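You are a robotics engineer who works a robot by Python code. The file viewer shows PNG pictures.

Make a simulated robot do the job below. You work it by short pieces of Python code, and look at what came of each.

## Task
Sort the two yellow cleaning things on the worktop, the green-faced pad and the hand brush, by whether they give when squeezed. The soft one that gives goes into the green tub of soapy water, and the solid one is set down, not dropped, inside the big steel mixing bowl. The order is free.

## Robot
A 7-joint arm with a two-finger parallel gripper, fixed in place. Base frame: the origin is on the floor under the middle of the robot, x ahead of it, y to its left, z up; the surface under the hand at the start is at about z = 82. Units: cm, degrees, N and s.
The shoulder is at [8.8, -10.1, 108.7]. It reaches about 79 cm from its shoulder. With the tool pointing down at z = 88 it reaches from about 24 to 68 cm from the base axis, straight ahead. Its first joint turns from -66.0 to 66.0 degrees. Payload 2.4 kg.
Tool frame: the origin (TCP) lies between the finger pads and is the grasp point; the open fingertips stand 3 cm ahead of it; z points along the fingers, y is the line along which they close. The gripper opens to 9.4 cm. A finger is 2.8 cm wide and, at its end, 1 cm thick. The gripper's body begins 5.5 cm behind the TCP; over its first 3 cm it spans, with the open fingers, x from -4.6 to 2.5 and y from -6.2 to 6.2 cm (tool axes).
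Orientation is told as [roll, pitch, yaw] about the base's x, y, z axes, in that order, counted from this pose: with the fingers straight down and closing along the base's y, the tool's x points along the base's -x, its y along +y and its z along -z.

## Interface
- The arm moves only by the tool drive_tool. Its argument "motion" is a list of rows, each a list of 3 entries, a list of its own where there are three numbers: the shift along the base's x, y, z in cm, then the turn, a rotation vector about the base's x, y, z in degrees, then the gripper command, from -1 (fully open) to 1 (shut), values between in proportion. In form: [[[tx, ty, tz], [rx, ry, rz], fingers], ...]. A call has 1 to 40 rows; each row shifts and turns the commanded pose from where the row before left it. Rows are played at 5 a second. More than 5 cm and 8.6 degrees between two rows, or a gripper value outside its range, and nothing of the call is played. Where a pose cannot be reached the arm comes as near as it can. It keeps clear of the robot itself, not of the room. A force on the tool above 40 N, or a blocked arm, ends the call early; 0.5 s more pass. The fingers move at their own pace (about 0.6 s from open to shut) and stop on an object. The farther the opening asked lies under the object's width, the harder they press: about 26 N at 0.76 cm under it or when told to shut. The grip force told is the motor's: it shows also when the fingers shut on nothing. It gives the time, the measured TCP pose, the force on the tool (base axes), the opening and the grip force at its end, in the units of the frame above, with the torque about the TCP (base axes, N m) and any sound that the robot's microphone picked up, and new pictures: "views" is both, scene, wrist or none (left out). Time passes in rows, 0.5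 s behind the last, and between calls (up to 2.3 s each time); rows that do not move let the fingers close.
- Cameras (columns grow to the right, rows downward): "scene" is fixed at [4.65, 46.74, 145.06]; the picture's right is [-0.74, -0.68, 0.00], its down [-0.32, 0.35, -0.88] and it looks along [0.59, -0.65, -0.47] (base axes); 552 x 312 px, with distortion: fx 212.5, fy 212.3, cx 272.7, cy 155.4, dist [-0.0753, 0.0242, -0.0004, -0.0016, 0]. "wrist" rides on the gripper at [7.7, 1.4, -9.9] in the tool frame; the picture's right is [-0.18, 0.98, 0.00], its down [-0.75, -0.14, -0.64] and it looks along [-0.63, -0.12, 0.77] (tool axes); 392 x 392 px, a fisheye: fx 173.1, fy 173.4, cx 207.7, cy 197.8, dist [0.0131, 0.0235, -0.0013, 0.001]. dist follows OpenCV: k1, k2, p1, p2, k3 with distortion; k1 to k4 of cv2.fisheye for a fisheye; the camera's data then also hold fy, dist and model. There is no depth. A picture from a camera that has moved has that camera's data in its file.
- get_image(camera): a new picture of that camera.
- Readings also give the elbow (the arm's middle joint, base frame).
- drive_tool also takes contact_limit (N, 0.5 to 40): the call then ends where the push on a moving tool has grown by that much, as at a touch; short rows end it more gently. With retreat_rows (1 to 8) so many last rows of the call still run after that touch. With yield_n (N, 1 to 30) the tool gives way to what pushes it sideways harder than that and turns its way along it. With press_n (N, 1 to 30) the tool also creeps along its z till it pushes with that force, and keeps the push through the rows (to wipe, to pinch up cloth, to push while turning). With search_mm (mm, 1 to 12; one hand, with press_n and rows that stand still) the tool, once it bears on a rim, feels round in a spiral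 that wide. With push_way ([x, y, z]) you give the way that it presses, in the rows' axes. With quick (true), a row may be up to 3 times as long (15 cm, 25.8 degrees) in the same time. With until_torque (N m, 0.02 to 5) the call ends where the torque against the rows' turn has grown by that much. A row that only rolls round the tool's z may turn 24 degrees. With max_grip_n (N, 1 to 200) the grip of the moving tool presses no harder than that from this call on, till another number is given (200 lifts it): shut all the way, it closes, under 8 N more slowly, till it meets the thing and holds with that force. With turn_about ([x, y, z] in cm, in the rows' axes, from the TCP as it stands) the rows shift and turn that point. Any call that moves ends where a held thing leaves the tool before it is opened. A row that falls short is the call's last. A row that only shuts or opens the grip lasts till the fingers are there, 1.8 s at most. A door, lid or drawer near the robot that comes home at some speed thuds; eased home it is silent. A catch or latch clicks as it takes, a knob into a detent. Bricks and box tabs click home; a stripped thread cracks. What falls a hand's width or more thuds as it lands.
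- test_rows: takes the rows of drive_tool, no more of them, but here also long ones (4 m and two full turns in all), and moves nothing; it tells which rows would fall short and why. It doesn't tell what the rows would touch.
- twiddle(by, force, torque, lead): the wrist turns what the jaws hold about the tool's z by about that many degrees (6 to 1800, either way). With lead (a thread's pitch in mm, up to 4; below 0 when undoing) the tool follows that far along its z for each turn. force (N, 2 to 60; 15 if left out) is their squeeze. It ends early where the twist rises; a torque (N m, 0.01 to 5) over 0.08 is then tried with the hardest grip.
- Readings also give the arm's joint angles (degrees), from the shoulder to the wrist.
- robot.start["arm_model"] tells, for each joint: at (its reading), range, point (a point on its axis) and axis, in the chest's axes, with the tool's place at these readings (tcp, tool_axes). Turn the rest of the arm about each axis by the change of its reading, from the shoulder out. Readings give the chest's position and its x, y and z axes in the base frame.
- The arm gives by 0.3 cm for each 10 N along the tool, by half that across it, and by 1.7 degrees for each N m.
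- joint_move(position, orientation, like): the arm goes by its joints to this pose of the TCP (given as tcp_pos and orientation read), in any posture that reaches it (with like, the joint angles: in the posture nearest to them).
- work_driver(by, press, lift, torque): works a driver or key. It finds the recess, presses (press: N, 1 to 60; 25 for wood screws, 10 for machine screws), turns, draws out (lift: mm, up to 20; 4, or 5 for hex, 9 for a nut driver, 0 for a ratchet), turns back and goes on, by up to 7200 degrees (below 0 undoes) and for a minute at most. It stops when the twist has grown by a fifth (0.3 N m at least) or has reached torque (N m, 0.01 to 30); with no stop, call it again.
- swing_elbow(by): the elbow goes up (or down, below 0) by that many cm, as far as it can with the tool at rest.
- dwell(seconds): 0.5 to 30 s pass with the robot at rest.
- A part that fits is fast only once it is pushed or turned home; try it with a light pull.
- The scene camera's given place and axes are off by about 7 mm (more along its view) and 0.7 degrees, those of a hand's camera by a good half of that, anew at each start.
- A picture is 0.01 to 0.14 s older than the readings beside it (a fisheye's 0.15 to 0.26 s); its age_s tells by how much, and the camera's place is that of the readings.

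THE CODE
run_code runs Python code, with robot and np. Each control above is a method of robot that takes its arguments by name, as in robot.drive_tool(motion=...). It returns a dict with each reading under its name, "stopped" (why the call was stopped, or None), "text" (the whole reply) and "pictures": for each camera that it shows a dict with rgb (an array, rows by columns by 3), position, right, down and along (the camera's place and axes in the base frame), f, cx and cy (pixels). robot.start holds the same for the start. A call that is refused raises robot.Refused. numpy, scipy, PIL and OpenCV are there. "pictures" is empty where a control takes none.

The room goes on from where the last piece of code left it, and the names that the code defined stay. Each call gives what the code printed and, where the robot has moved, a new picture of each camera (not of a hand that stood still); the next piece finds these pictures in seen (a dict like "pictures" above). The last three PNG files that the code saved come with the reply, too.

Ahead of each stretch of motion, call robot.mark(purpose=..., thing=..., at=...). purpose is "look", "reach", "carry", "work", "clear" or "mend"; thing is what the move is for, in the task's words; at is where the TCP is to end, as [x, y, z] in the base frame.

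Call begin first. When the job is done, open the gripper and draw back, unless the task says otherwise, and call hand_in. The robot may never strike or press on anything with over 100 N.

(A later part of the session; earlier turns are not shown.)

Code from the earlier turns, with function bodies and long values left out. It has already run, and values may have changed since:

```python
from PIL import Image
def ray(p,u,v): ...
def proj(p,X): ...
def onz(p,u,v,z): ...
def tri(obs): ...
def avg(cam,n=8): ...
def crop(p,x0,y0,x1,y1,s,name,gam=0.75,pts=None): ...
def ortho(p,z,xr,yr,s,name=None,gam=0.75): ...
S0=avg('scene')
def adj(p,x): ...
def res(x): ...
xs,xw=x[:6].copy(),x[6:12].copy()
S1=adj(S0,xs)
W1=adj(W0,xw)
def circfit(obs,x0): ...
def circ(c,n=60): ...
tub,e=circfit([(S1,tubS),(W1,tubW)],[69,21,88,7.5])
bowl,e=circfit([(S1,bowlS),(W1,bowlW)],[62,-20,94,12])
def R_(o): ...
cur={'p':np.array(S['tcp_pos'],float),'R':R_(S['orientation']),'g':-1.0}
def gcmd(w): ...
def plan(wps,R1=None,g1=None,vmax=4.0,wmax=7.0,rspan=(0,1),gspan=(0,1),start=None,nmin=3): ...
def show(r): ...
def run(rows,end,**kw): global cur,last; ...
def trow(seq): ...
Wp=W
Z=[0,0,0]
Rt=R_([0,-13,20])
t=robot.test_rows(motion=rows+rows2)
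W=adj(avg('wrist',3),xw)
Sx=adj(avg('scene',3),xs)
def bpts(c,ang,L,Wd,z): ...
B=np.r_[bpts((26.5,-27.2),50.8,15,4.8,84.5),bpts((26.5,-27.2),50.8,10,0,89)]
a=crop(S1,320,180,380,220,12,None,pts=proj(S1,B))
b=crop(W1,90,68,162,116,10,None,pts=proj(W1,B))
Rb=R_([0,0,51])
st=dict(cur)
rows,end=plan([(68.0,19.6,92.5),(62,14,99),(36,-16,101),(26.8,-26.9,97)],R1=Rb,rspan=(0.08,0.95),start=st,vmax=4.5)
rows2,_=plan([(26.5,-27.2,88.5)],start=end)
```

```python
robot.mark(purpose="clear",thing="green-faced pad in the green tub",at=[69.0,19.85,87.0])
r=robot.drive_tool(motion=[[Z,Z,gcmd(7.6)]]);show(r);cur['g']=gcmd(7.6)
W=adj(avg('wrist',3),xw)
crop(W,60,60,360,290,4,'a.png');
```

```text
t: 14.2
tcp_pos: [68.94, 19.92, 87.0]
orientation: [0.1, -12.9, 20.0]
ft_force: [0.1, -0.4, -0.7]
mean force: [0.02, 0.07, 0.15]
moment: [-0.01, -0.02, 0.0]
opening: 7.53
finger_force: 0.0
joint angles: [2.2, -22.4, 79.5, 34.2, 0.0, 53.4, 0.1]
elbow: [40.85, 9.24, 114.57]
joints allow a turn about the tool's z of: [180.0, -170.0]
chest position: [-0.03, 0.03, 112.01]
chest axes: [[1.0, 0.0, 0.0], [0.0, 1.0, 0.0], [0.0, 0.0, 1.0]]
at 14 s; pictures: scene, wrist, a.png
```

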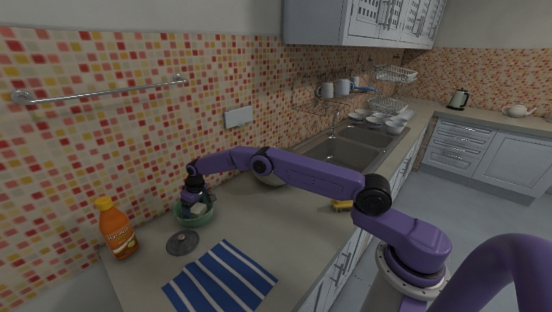

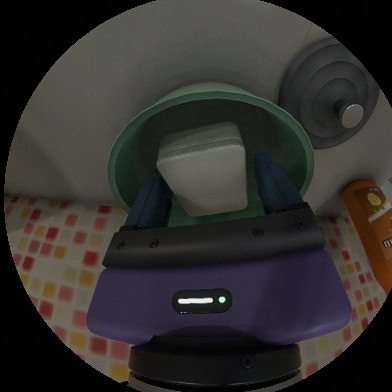

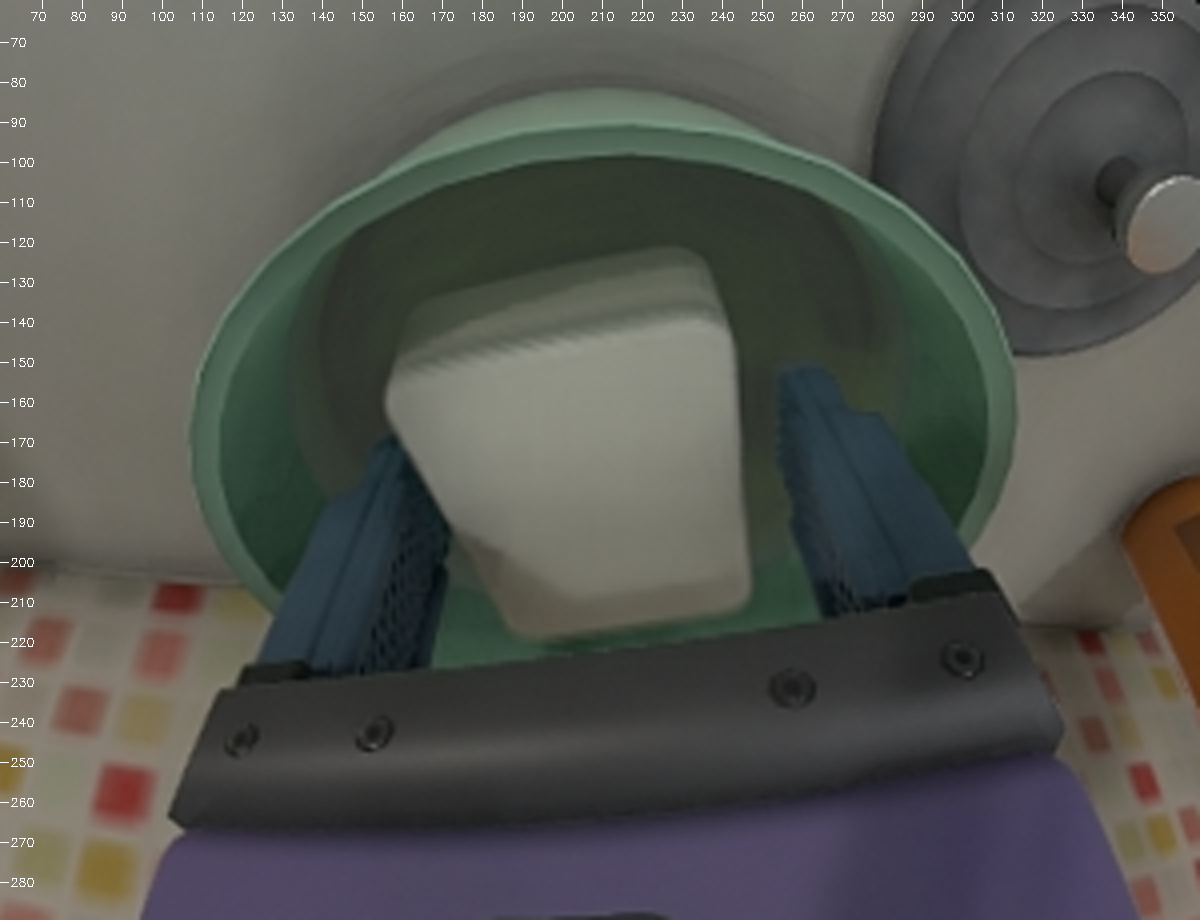

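```python
robot.mark(purpose="reach",thing="hand brush",at=[26.5,-27.2,88.6])
rows,end=plan([(68.0,19.6,92.5),(62,14,99),(36,-16,101),(26.6,-27.1,97)],R1=Rb,rspan=(0.08,0.95),vmax=4.5)
r=run(rows,end)
W=adj(avg('wrist',4),xw); Wb=W; Sx=adj(avg('scene',4),xs)
crop(W,100,30,320,250,5,'a.png',pts=proj(W,B));crop(Sx,150,140,390,260,6,'b.png',pts=proj(Sx,circ(tub)));
Image.fromarray(np.hstack([ortho(W,z,(16,36),(-38,-16),28) for z in (84.5,89)])).save('c.png')
```

```text
t: 18.6
tcp_pos: [26.37, -27.14, 97.05]
orientation: [0.0, 0.0, 51.1]
ft_force: [-0.6, 0.3, 0.6]
moment: [-0.05, -0.03, -0.01]
opening: 7.53
finger_force: 0.2
joint angles: [54.3, -13.3, 14.8, 138.1, 0.0, 27.1, -92.1]
elbow: [15.27, -17.4, 139.84]
joints allow a turn about the tool's z of: [280.0, -80.0]
chest position: [-0.03, 0.03, 112.01]
chest axes: [[1.0, 0.0, 0.0], [0.0, 1.0, 0.0], [0.0, 0.0, 1.0]]
at 19 s; pictures: scene, wrist, a.png, b.png, c.png
```

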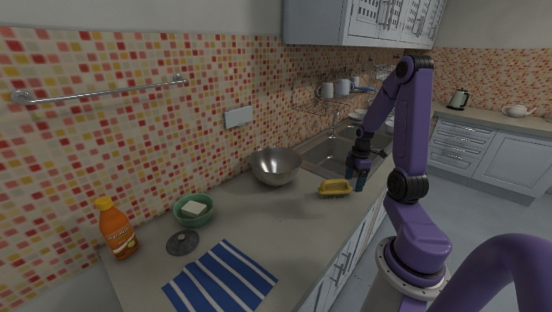

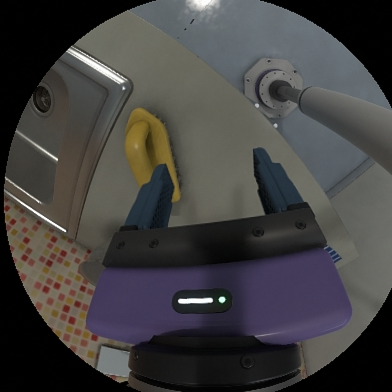

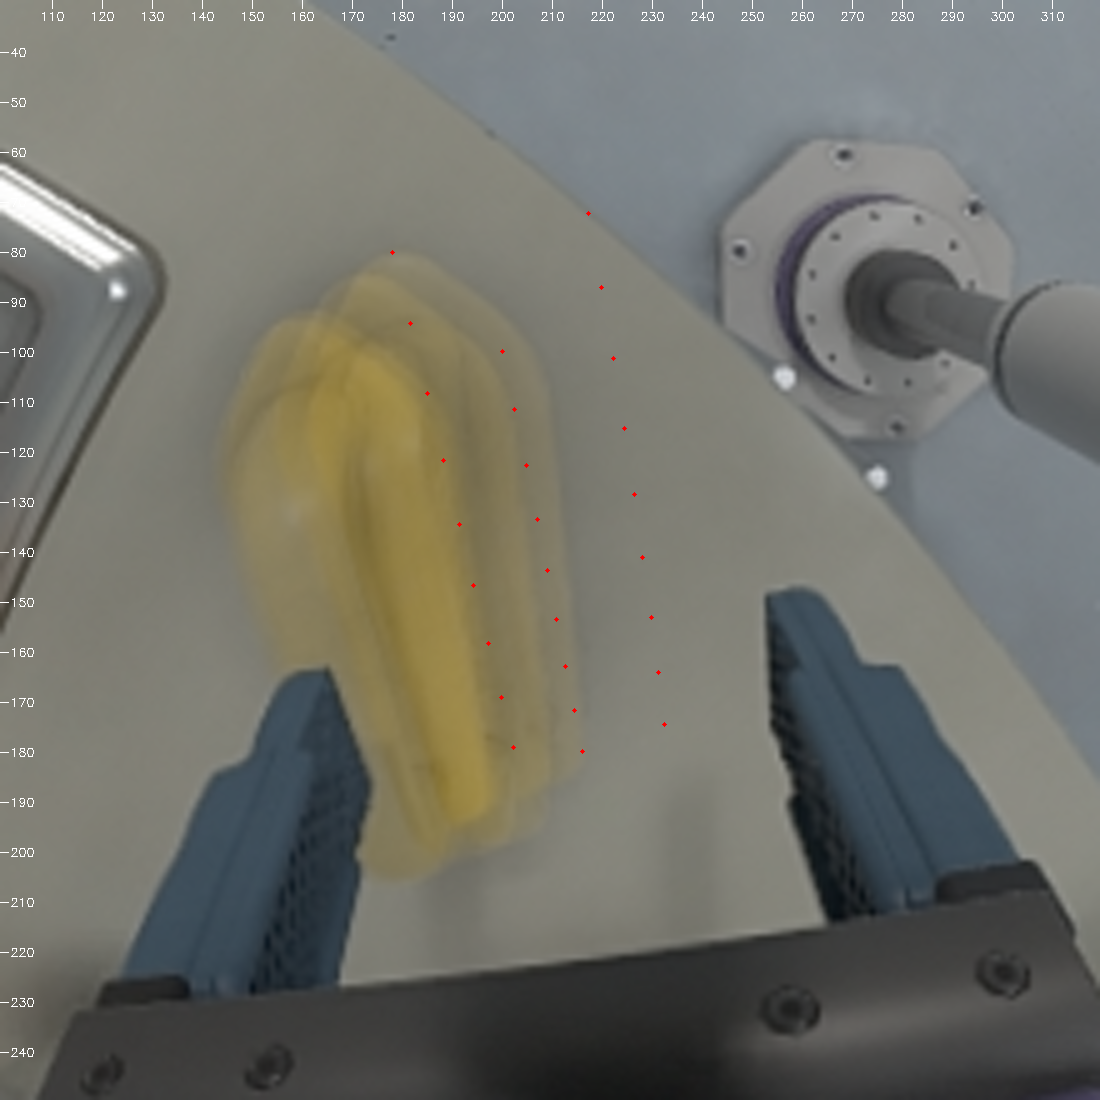

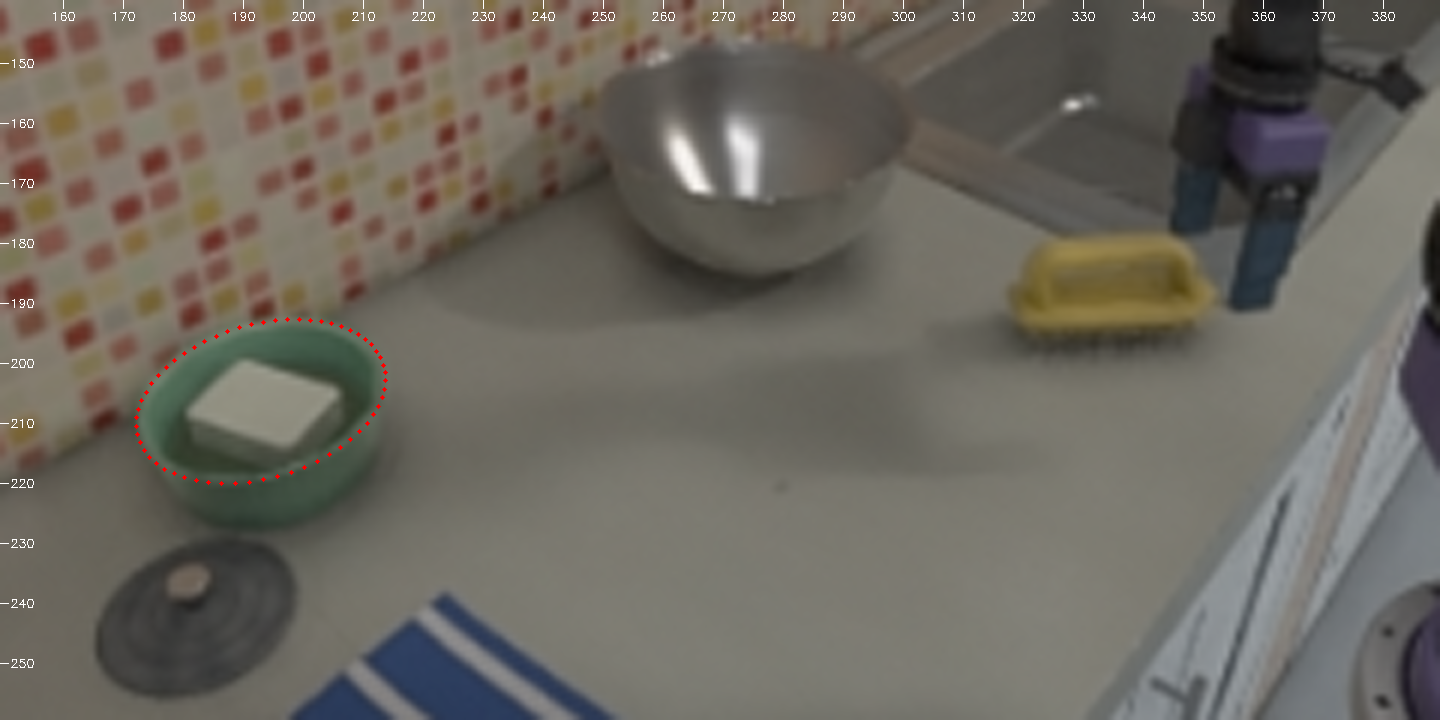

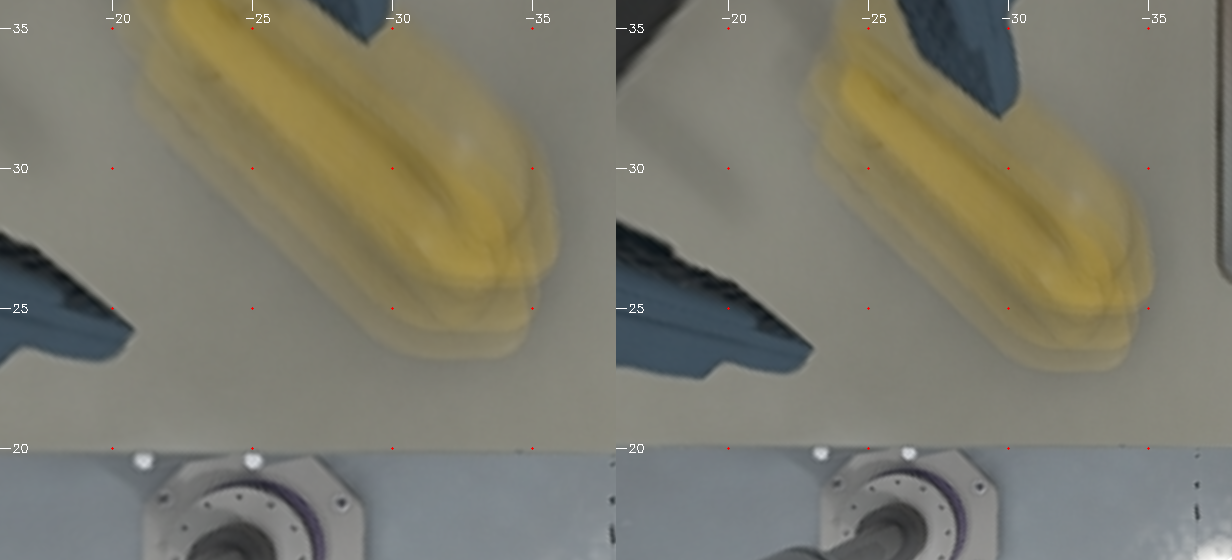

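```python
ims=[]
def ycent(p,box):
    x0,y0,x1,y1=box; im=p['rgb'][y0:y1,x0:x1].astype(float)
    m=(im[...,0]>1.5*im[...,2]+5)&(im[...,1]>1.3*im[...,2]+5); v,u=np.nonzero(m); return round(u.mean()+x0,2),round(v.mean()+y0,2),m.sum()
print('arrival',ycent(last['pictures']['wrist'],(100,60,240,220)) if last['pictures'] else None)
print('seen',ycent(seen['wrist'],(100,60,240,220)),ycent(seen['scene'],(305,172,375,215)))
for i in range(5):
    a=robot.get_image(camera='wrist'); b=robot.get_image(camera='scene')
    print(a.get('t'),b.get('t'),ycent(a['pictures']['wrist'],(100,60,240,220)),ycent(b['pictures']['scene'],(305,172,375,215)))
print(b['text'])
W=adj(avg('wrist',4),xw); Wb=W; Sx=adj(avg('scene',4),xs); Sb=Sx
crop(W,90,70,240,230,7,'a.png');crop(Sx,300,160,380,215,14,'b.png');
Image.fromarray(np.vstack([np.hstack([ortho(c,z,(24,48),(-42,-18),22) for z in (84.5,89)]) for c in (W,Sx)])).save('c.png')
```

```text
arrival None
seen (np.float64(148.43), np.float64(147.8), np.int64(2815)) (np.float64(334.26), np.float64(187.02), np.int64(485))
None None (np.float64(148.46), np.float64(147.7), np.int64(2822)) (np.float64(334.23), np.float64(187.02), np.int64(483))
None None (np.float64(148.44), np.float64(147.69), np.int64(2822)) (np.float64(334.24), np.float64(187.01), np.int64(484))
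None None (np.float64(148.43), np.float64(147.67), np.int64(2831)) (np.float64(334.21), np.float64(187.04), np.int64(482))
None None (np.float64(148.42), np.float64(147.64), np.int64(2821)) (np.float64(334.19), np.float64(187.06), np.int64(483))
None None (np.float64(148.43), np.float64(147.65), np.int64(2823)) (np.float64(334.23), np.float64(187.01), np.int64(484))
taken
at 22 s; pictures: a.png, b.png, c.png
```

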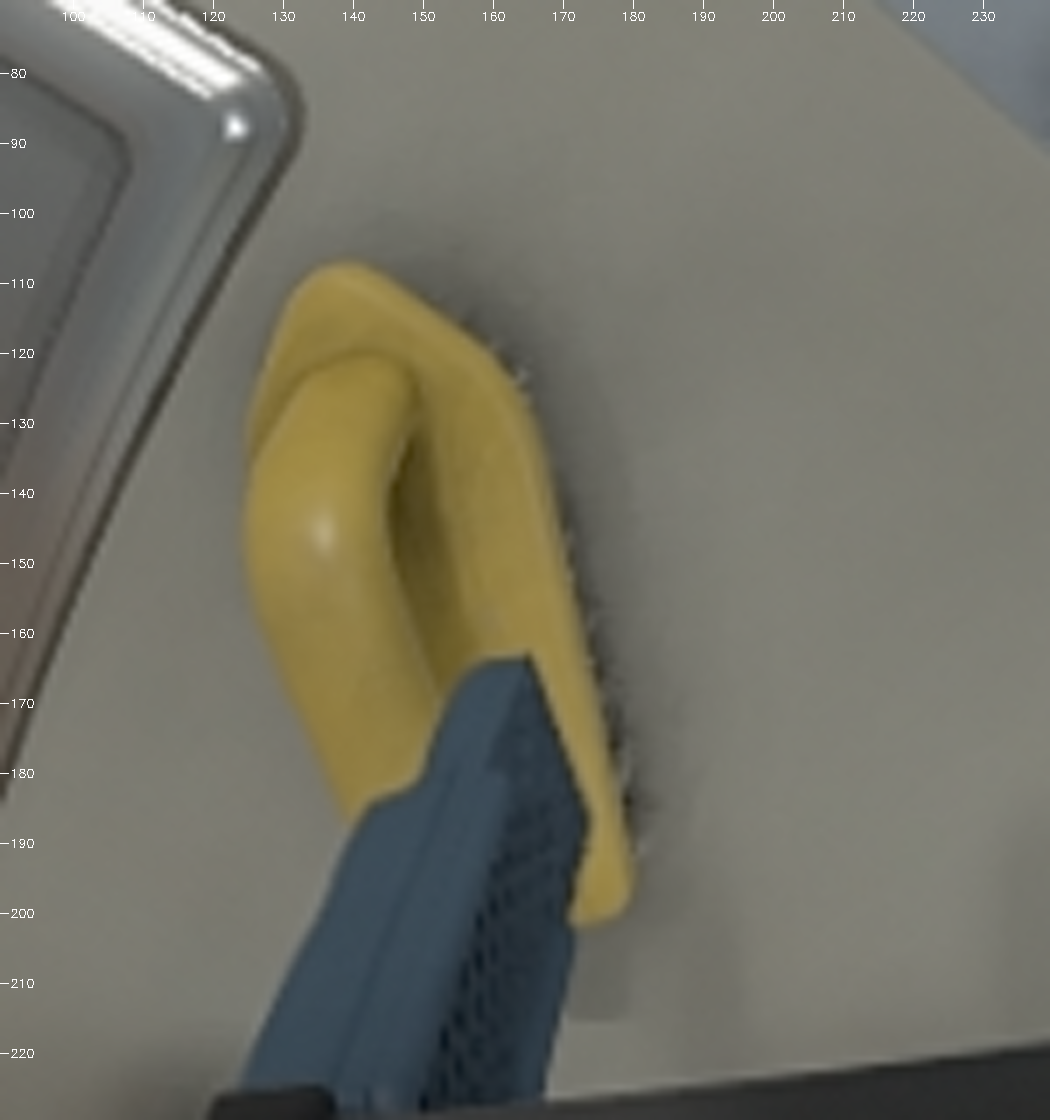

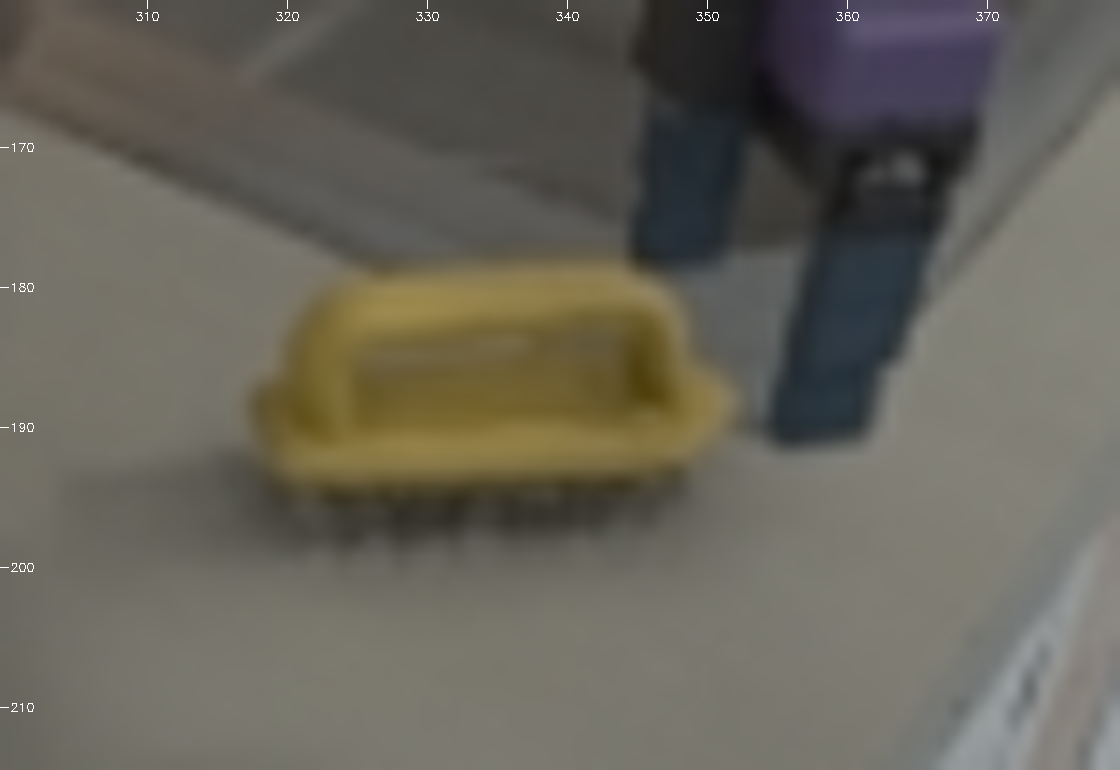

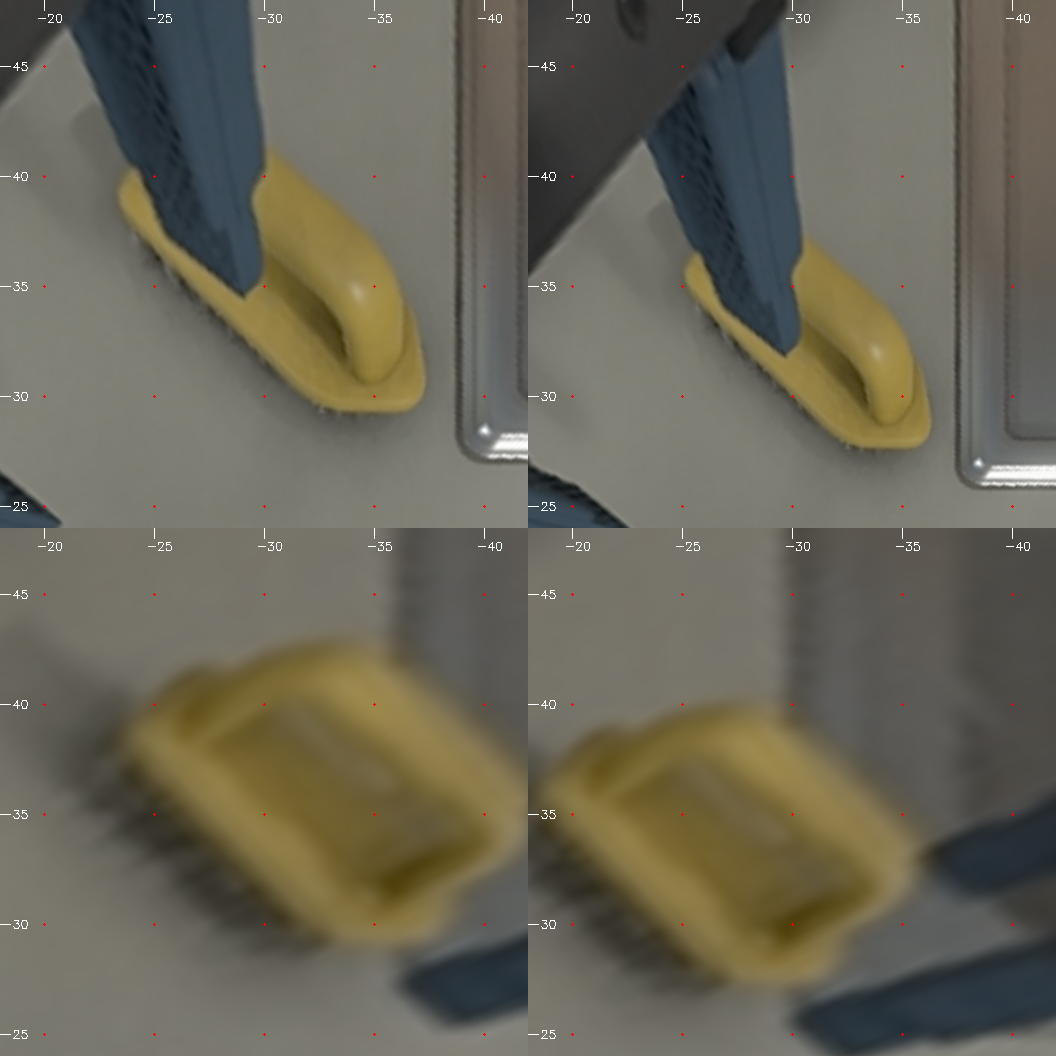

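```python
robot.mark(purpose="reach",thing="hand brush (at its new place)",at=[35.3,-30.6,88.7])
Rb=R_([0,0,50])
rows,end=plan([(32.5,-29.5,96.5),(35.3,-30.6,94.6)],R1=Rb,g1=gcmd(6.8),vmax=3.0)
r=run(rows,end)
W=adj(avg('wrist',3),xw); Wb2=W; Sx=adj(avg('scene',3),xs)
B=np.r_[bpts((35.3,-30.6),50,15,5.4,84.5),bpts((35.3,-30.6),50,10,0,89.5)]
crop(W,110,40,310,240,5,'a.png',pts=proj(W,B));crop(Sx,300,150,380,215,14,'b.png',pts=proj(Sx,B));
Image.fromarray(np.hstack([ortho(W,z,(24,48),(-42,-18),28) for z in (84.5,89)])).save('c.png')
```

```text
t: 24.3
tcp_pos: [35.18, -30.45, 94.53]
orientation: [0.1, 0.3, 49.9]
ft_force: [0.6, -0.9, -1.0]
moment: [0.01, 0.02, 0.01]
opening: 7.23
finger_force: 0.1
joint angles: [49.5, -12.1, 30.2, 118.2, -0.3, 31.6, -87.2]
elbow: [22.22, -20.33, 135.86]
joints allow a turn about the tool's z of: [270.0, -90.0]
chest position: [-0.03, 0.03, 112.01]
chest axes: [[1.0, 0.0, 0.0], [0.0, 1.0, 0.0], [0.0, 0.0, 1.0]]
at 25 s; pictures: scene, wrist, a.png, b.png, c.png
```

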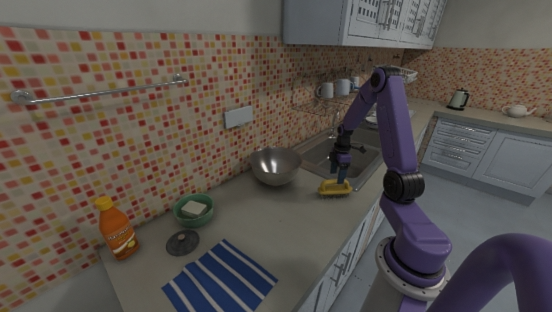

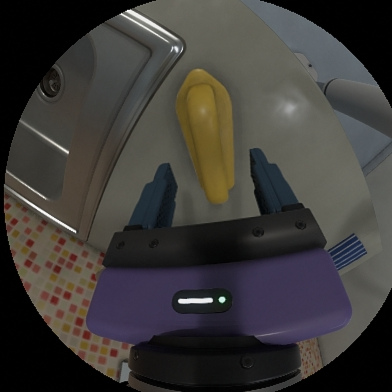

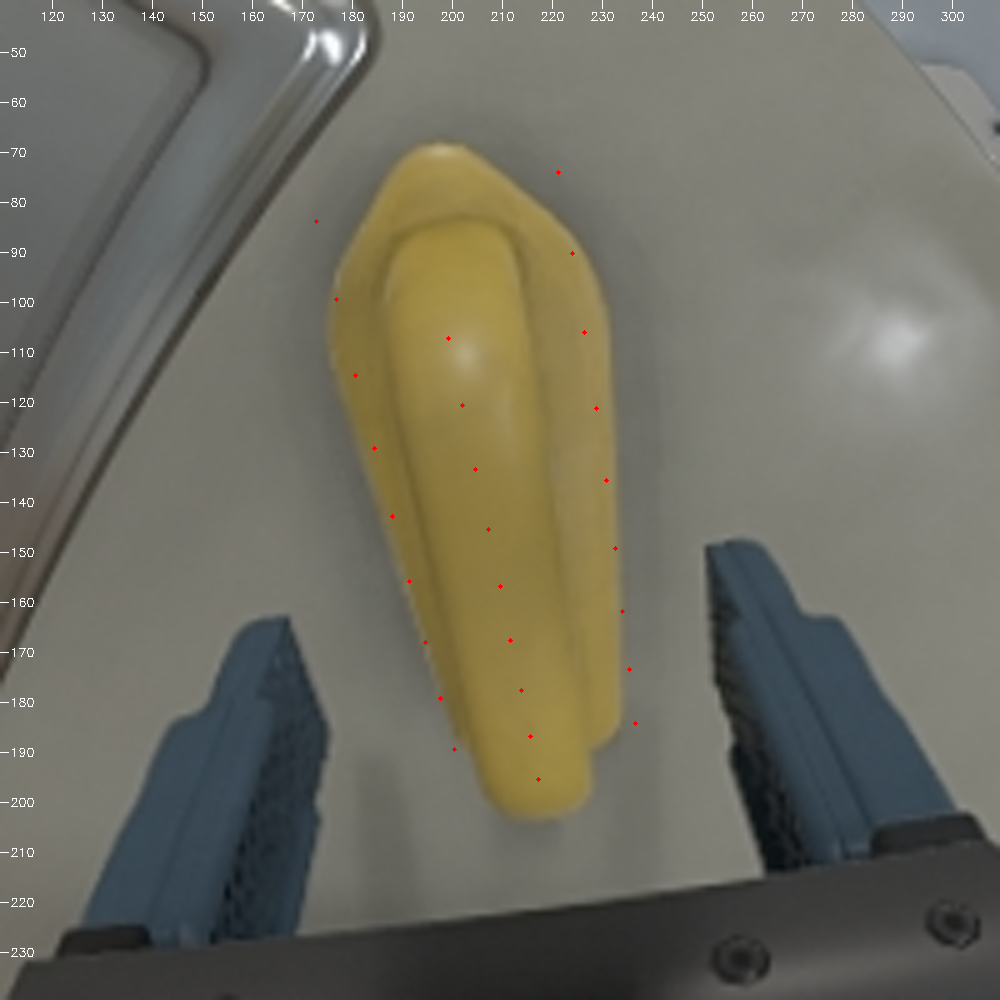

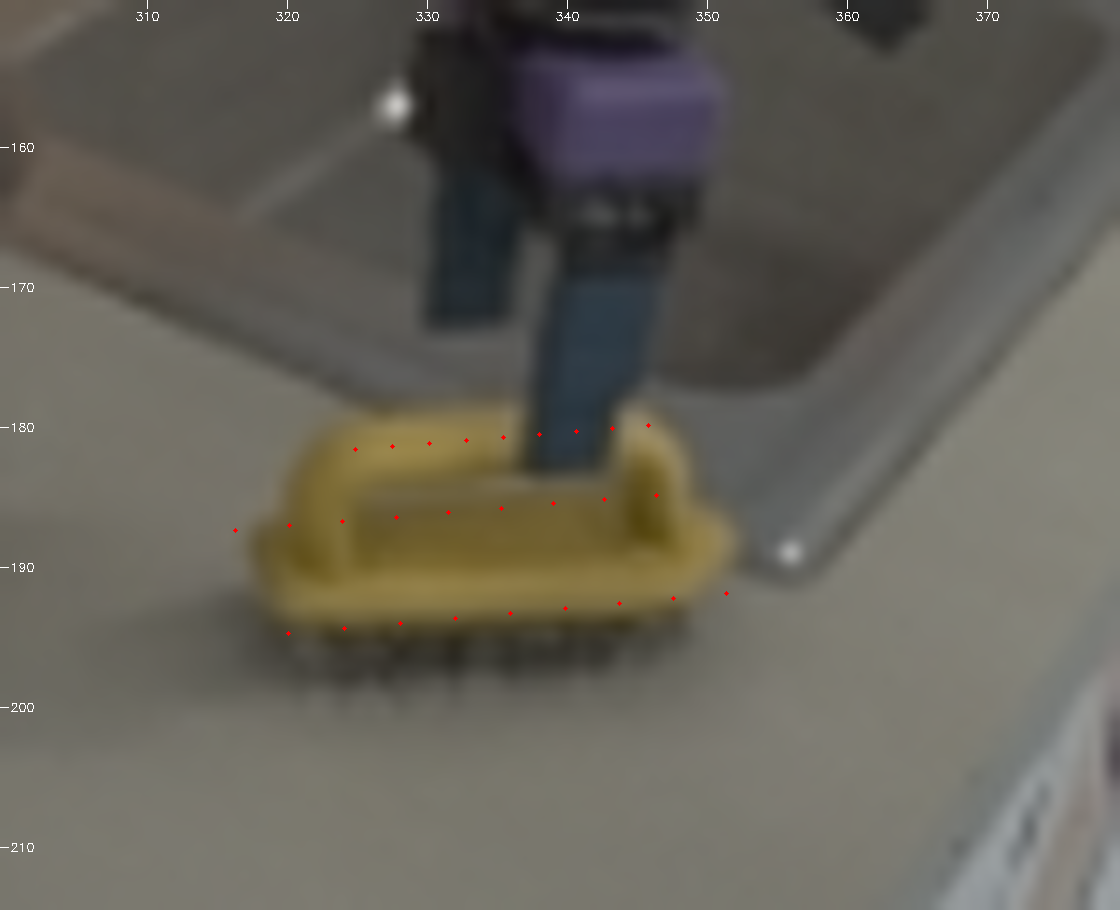

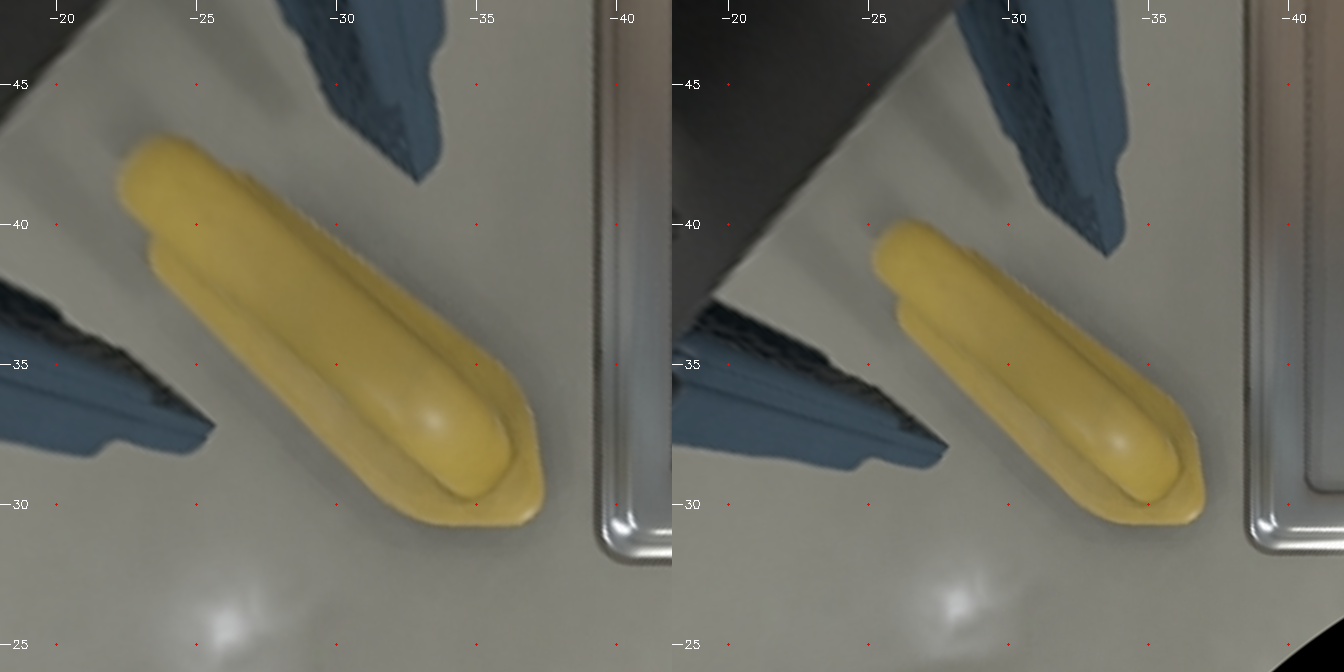

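```python
Rb=R_([0,0,48.3])
rows,end=plan([(35.15,-30.55,89.0)],R1=Rb,g1=gcmd(5.2),vmax=2.0)
r=run(rows,end,views='wrist')
uc=ycent(r['pictures']['wrist'],(100,40,300,225));print(uc)
if not r['stopped'] and abs(uc[0]-205)<12:
    robot.mark(purpose="work",thing="hand brush (squeeze to feel whether it gives)",at=[35.15,-30.55,89.0])
    sq=[]
    for f in (3,22):
        r=robot.drive_tool(motion=[[Z,Z,1]]*2,max_grip_n=f,views='wrist'); print(f,r['t'],r['opening'],r['finger_force'],r['ft_force'],r['stopped'])
        sq.append(crop(r['pictures']['wrist'],110,60,330,270,4,None))
    cur['g']=1.0
    Image.fromarray(np.hstack(sq)).save('a.png')
```

```text
t: 28.3
tcp_pos: [35.03, -30.32, 88.88]
orientation: [0.2, 0.3, 48.2]
ft_force: [0.1, -0.2, -0.6]
moment: [0.01, -0.01, 0.0]
opening: 5.46
finger_force: 0.0
joint angles: [49.0, -11.6, 39.8, 118.3, -0.4, 22.1, -85.4]
elbow: [25.64, -22.64, 132.88]
joints allow a turn about the tool's z of: [270.0, -90.0]
chest position: [-0.03, 0.03, 112.01]
chest axes: [[1.0, 0.0, 0.0], [0.0, 1.0, 0.0], [0.0, 0.0, 1.0]]
(np.float64(203.74), np.float64(141.96), np.int64(8756))
3 30.5 3.04 2.5 [0.0, -0.7, 1.1] None
22 31.2 3.01 19.6 [0.1, -1.0, -0.2] None
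at 31 s; pictures: scene, wrist, a.png
```

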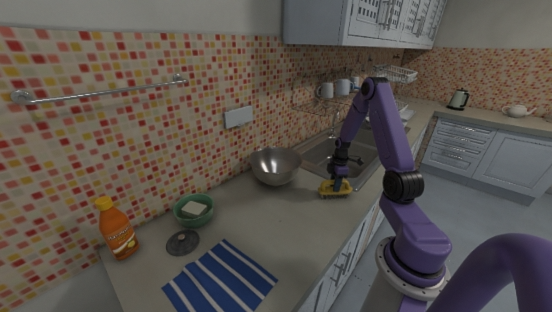

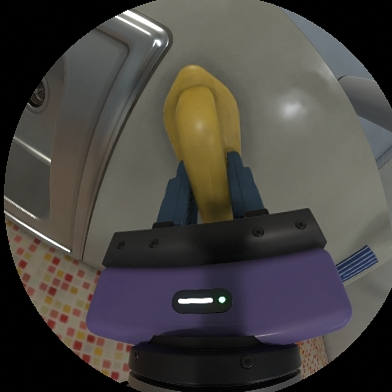

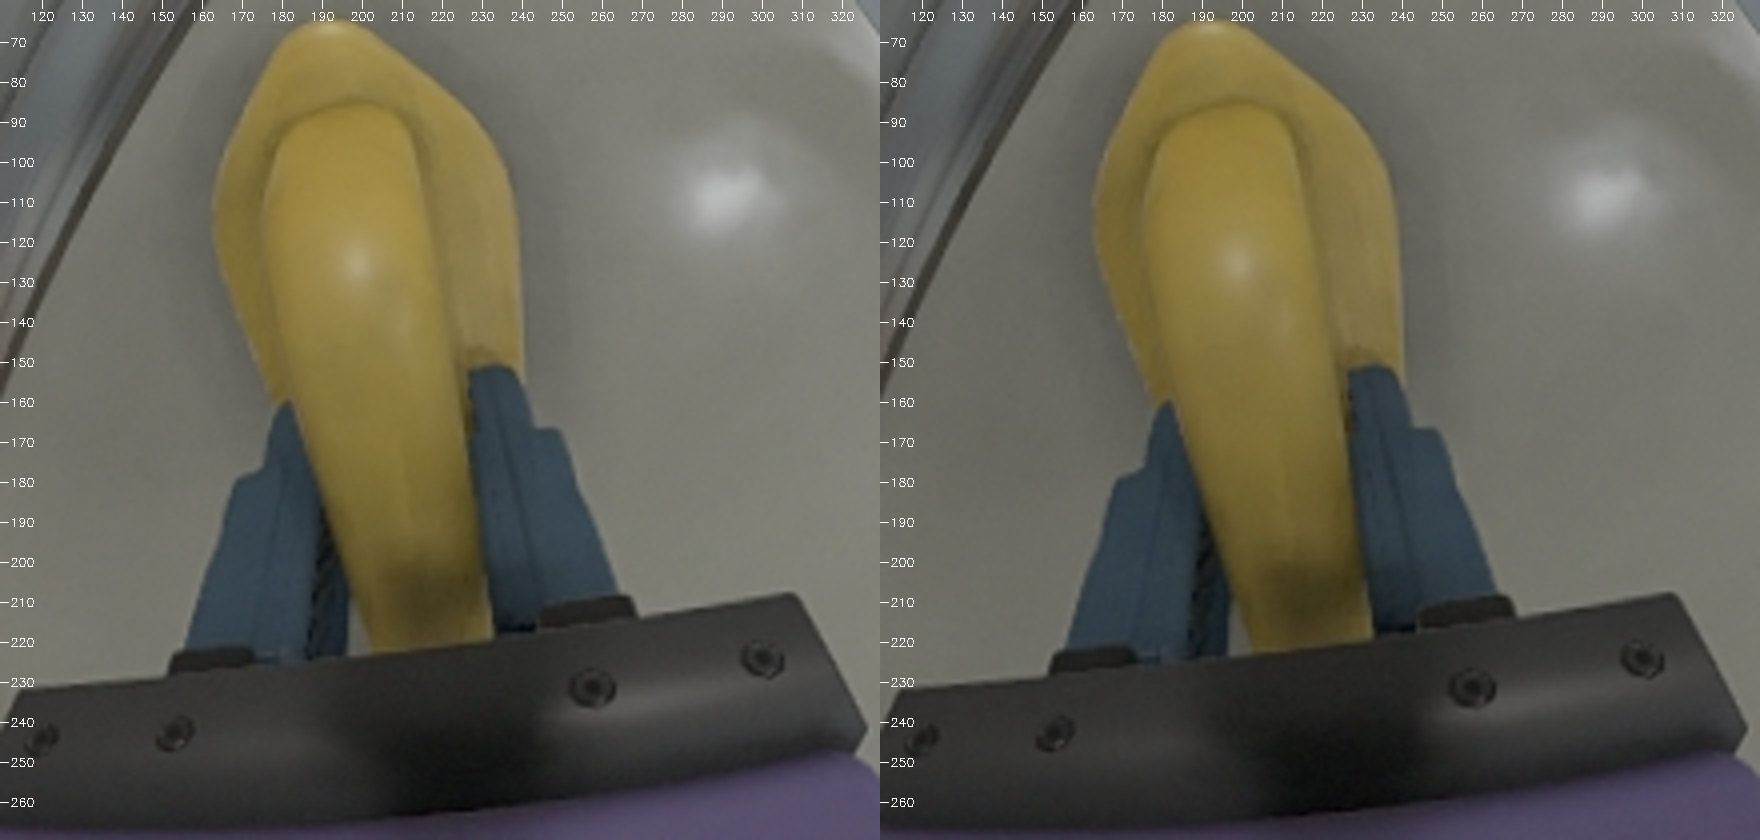

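```python
rows,end=plan([(35.6,-30.3,95),(41,-28.5,103.5),(52,-24.5,105.5),(61.5,-21.3,104.3),(63.4,-20.6,100.5)],vmax=3.8)
rows2,_=plan([(63.4,-20.6,88.5)],start=end)
t=robot.test_rows(motion=rows+rows2);print(len(rows),t['text'])
Sx=adj(robot.get_image(camera='scene')['pictures']['scene'],xs)
d=np.abs(Sx['rgb'][145:190,245:300].astype(float)-S0['rgb'][145:190,245:300]).mean();print('bowl diff',d)
if 'every row' in t['text'] and d<8:
    robot.mark(purpose="carry",thing="hand brush (solid) into the steel mixing bowl",at=[63.4,-20.6,89.8])
    r=run(rows,end)
    W=adj(avg('wrist',3),xw); Ww=W; Sx=adj(avg('scene',3),xs)
    crop(W,40,20,380,290,4,'a.png',pts=proj(W,circ(bowl)));crop(Sx,230,100,330,200,10,'b.png',pts=proj(Sx,circ(bowl)));
```

```text
15 every row is in reach
bowl diff 3.667777777777778
t: 37.1
tcp_pos: [63.38, -20.59, 100.74]
orientation: [0.2, 0.2, 48.2]
ft_force: [0.2, 0.2, -0.7]
moment: [-0.04, -0.02, 0.0]
opening: 2.96
finger_force: 19.0
joint angles: [24.6, -8.2, 60.6, 42.6, -0.1, 77.0, -64.7]
elbow: [37.85, -13.03, 124.25]
joints allow a turn about the tool's z of: [240.0, -110.0]
chest position: [-0.03, 0.03, 112.01]
chest axes: [[1.0, 0.0, 0.0], [0.0, 1.0, 0.0], [0.0, 0.0, 1.0]]
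at 37 s; pictures: scene, wrist, a.png, b.png
```

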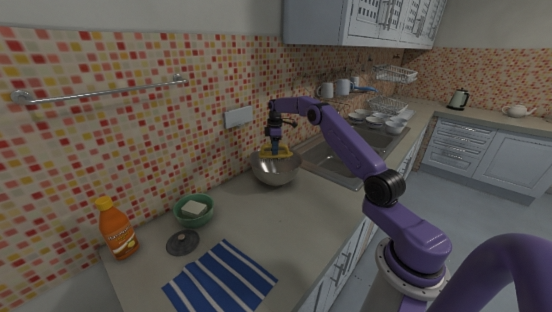

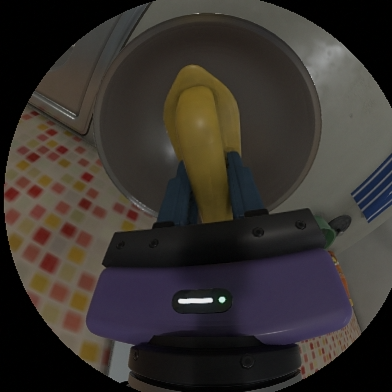

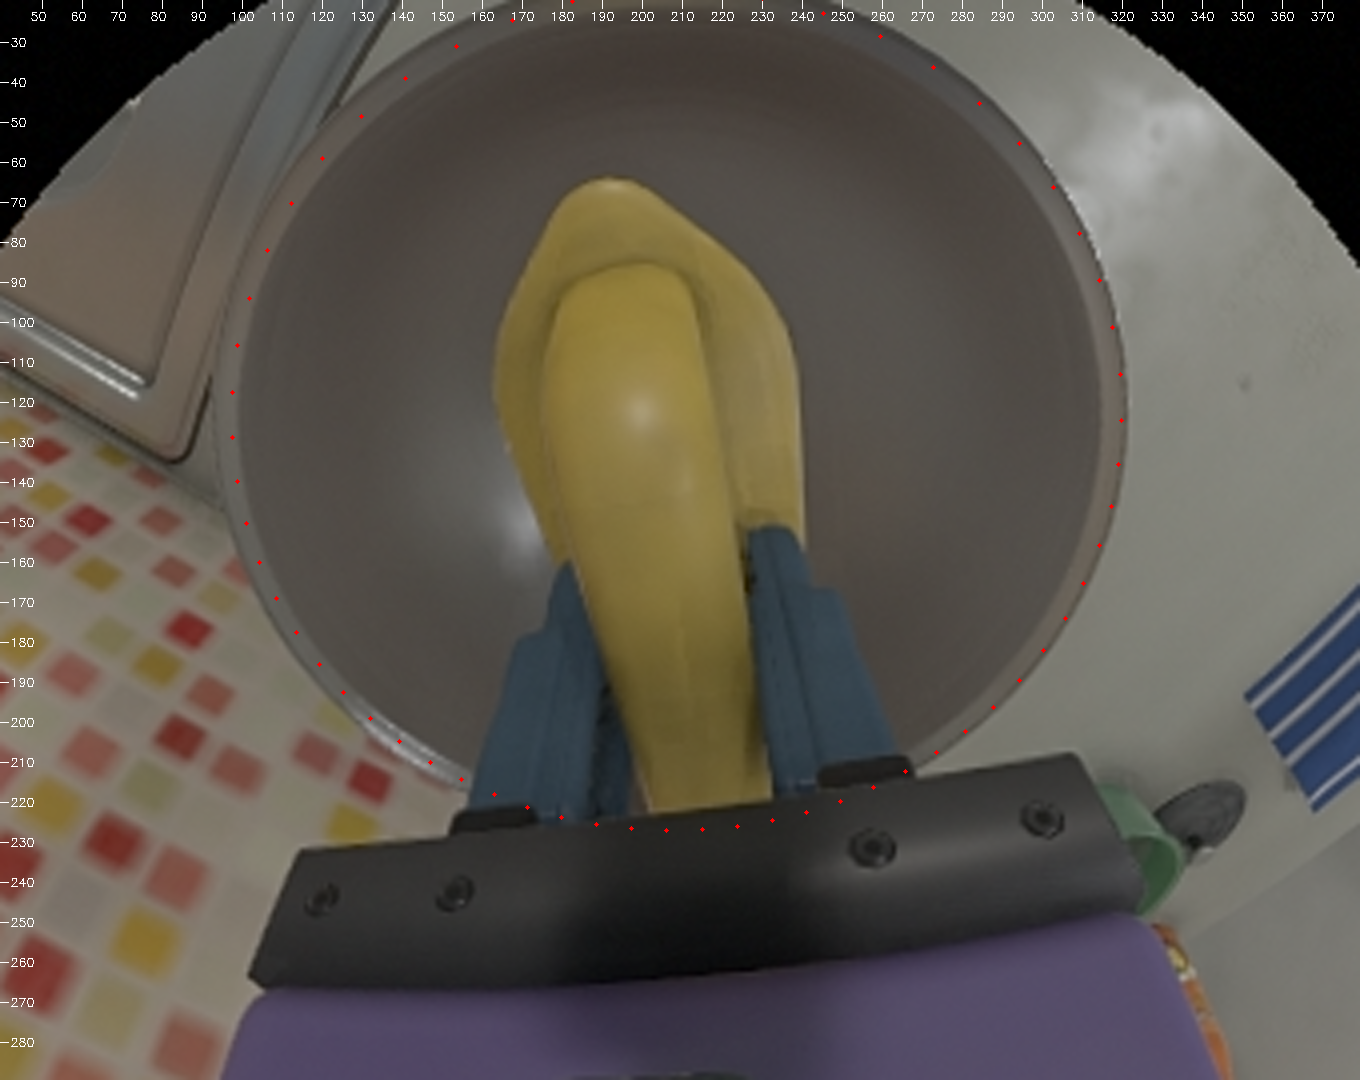

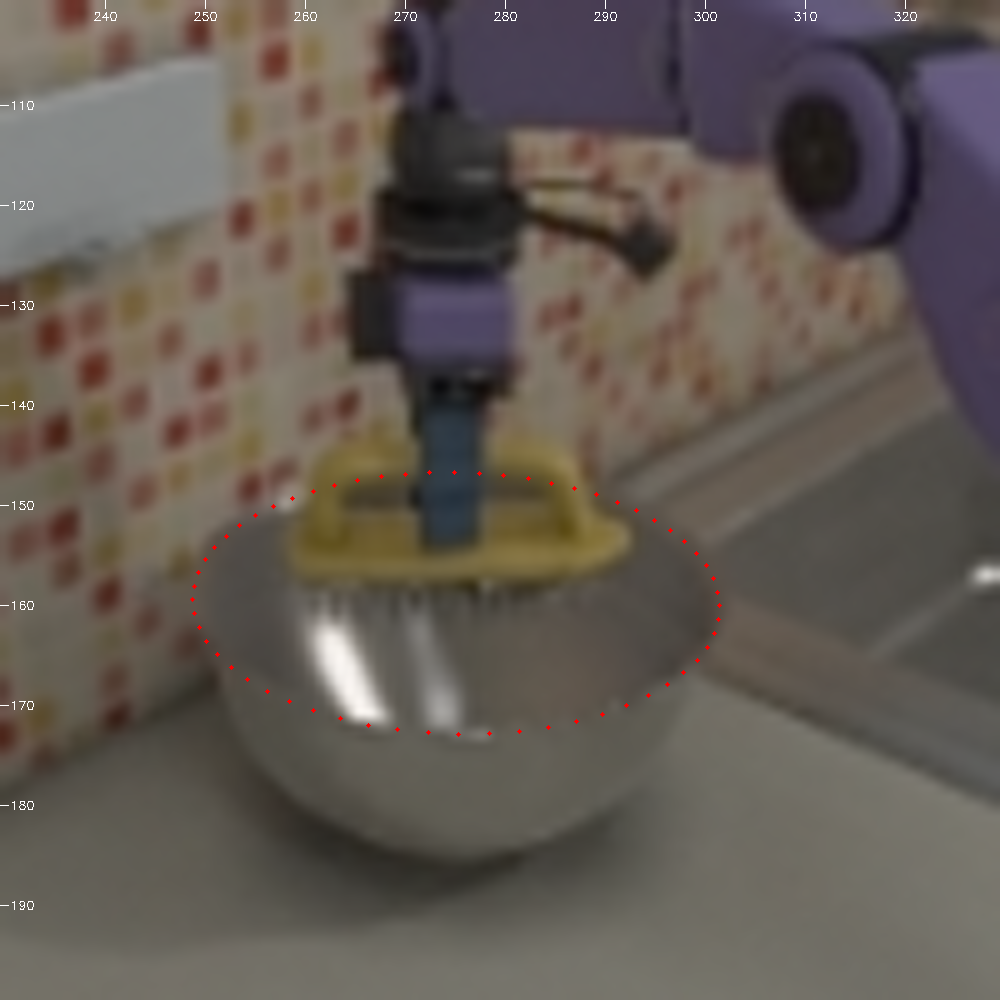

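```python
rows,end=plan([(63.2,-20.9,93.0)],vmax=2.2)
r=run(rows,end)
if not r['stopped']:
    rows=[[[0,0,-0.3],Z,1]]*15
    r=robot.drive_tool(motion=rows,contact_limit=3.0); show(r)
    cur={'p':np.array(r['tcp_pos'],float),'R':R_(r['orientation']),'g':1.0}
W=adj(avg('wrist',3),xw); Sx=adj(avg('scene',3),xs)
crop(W,20,0,392,290,3,'a.png',pts=proj(W,circ(bowl)));crop(Sx,230,100,330,200,10,'b.png',pts=proj(Sx,circ(bowl)));
```

```text
t: 41.4
tcp_pos: [63.29, -20.96, 93.26]
orientation: [0.2, 0.2, 48.2]
ft_force: [-0.6, -0.1, -1.0]
moment: [0.0, 0.0, 0.0]
opening: 2.96
finger_force: 19.5
joint angles: [25.1, -8.5, 66.3, 47.1, -0.1, 66.7, -64.9]
elbow: [38.86, -13.6, 121.27]
joints allow a turn about the tool's z of: [240.0, -110.0]
chest position: [-0.03, 0.03, 112.01]
chest axes: [[1.0, 0.0, 0.0], [0.0, 1.0, 0.0], [0.0, 0.0, 1.0]]
t: 43.1
tcp_pos: [63.25, -20.99, 91.97]
orientation: [0.3, 0.3, 48.2]
ft_force: [-0.5, -0.2, -0.1]
moment: [-0.05, 0.02, -0.01]
opening: 3.03
finger_force: 19.8
joint angles: [25.0, -8.4, 67.6, 47.4, -0.1, 65.3, -64.9]
elbow: [38.97, -13.51, 120.63]
joints allow a turn about the tool's z of: [240.0, -110.0]
chest position: [-0.03, 0.03, 112.01]
chest axes: [[1.0, 0.0, 0.0], [0.0, 1.0, 0.0], [0.0, 0.0, 1.0]]
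stopped in row 6: the force on the tool changed by as much as was asked; the commanded pose now lies on the row's line, as far along as the tool got
at 44 s; pictures: scene, wrist, a.png, b.png
```

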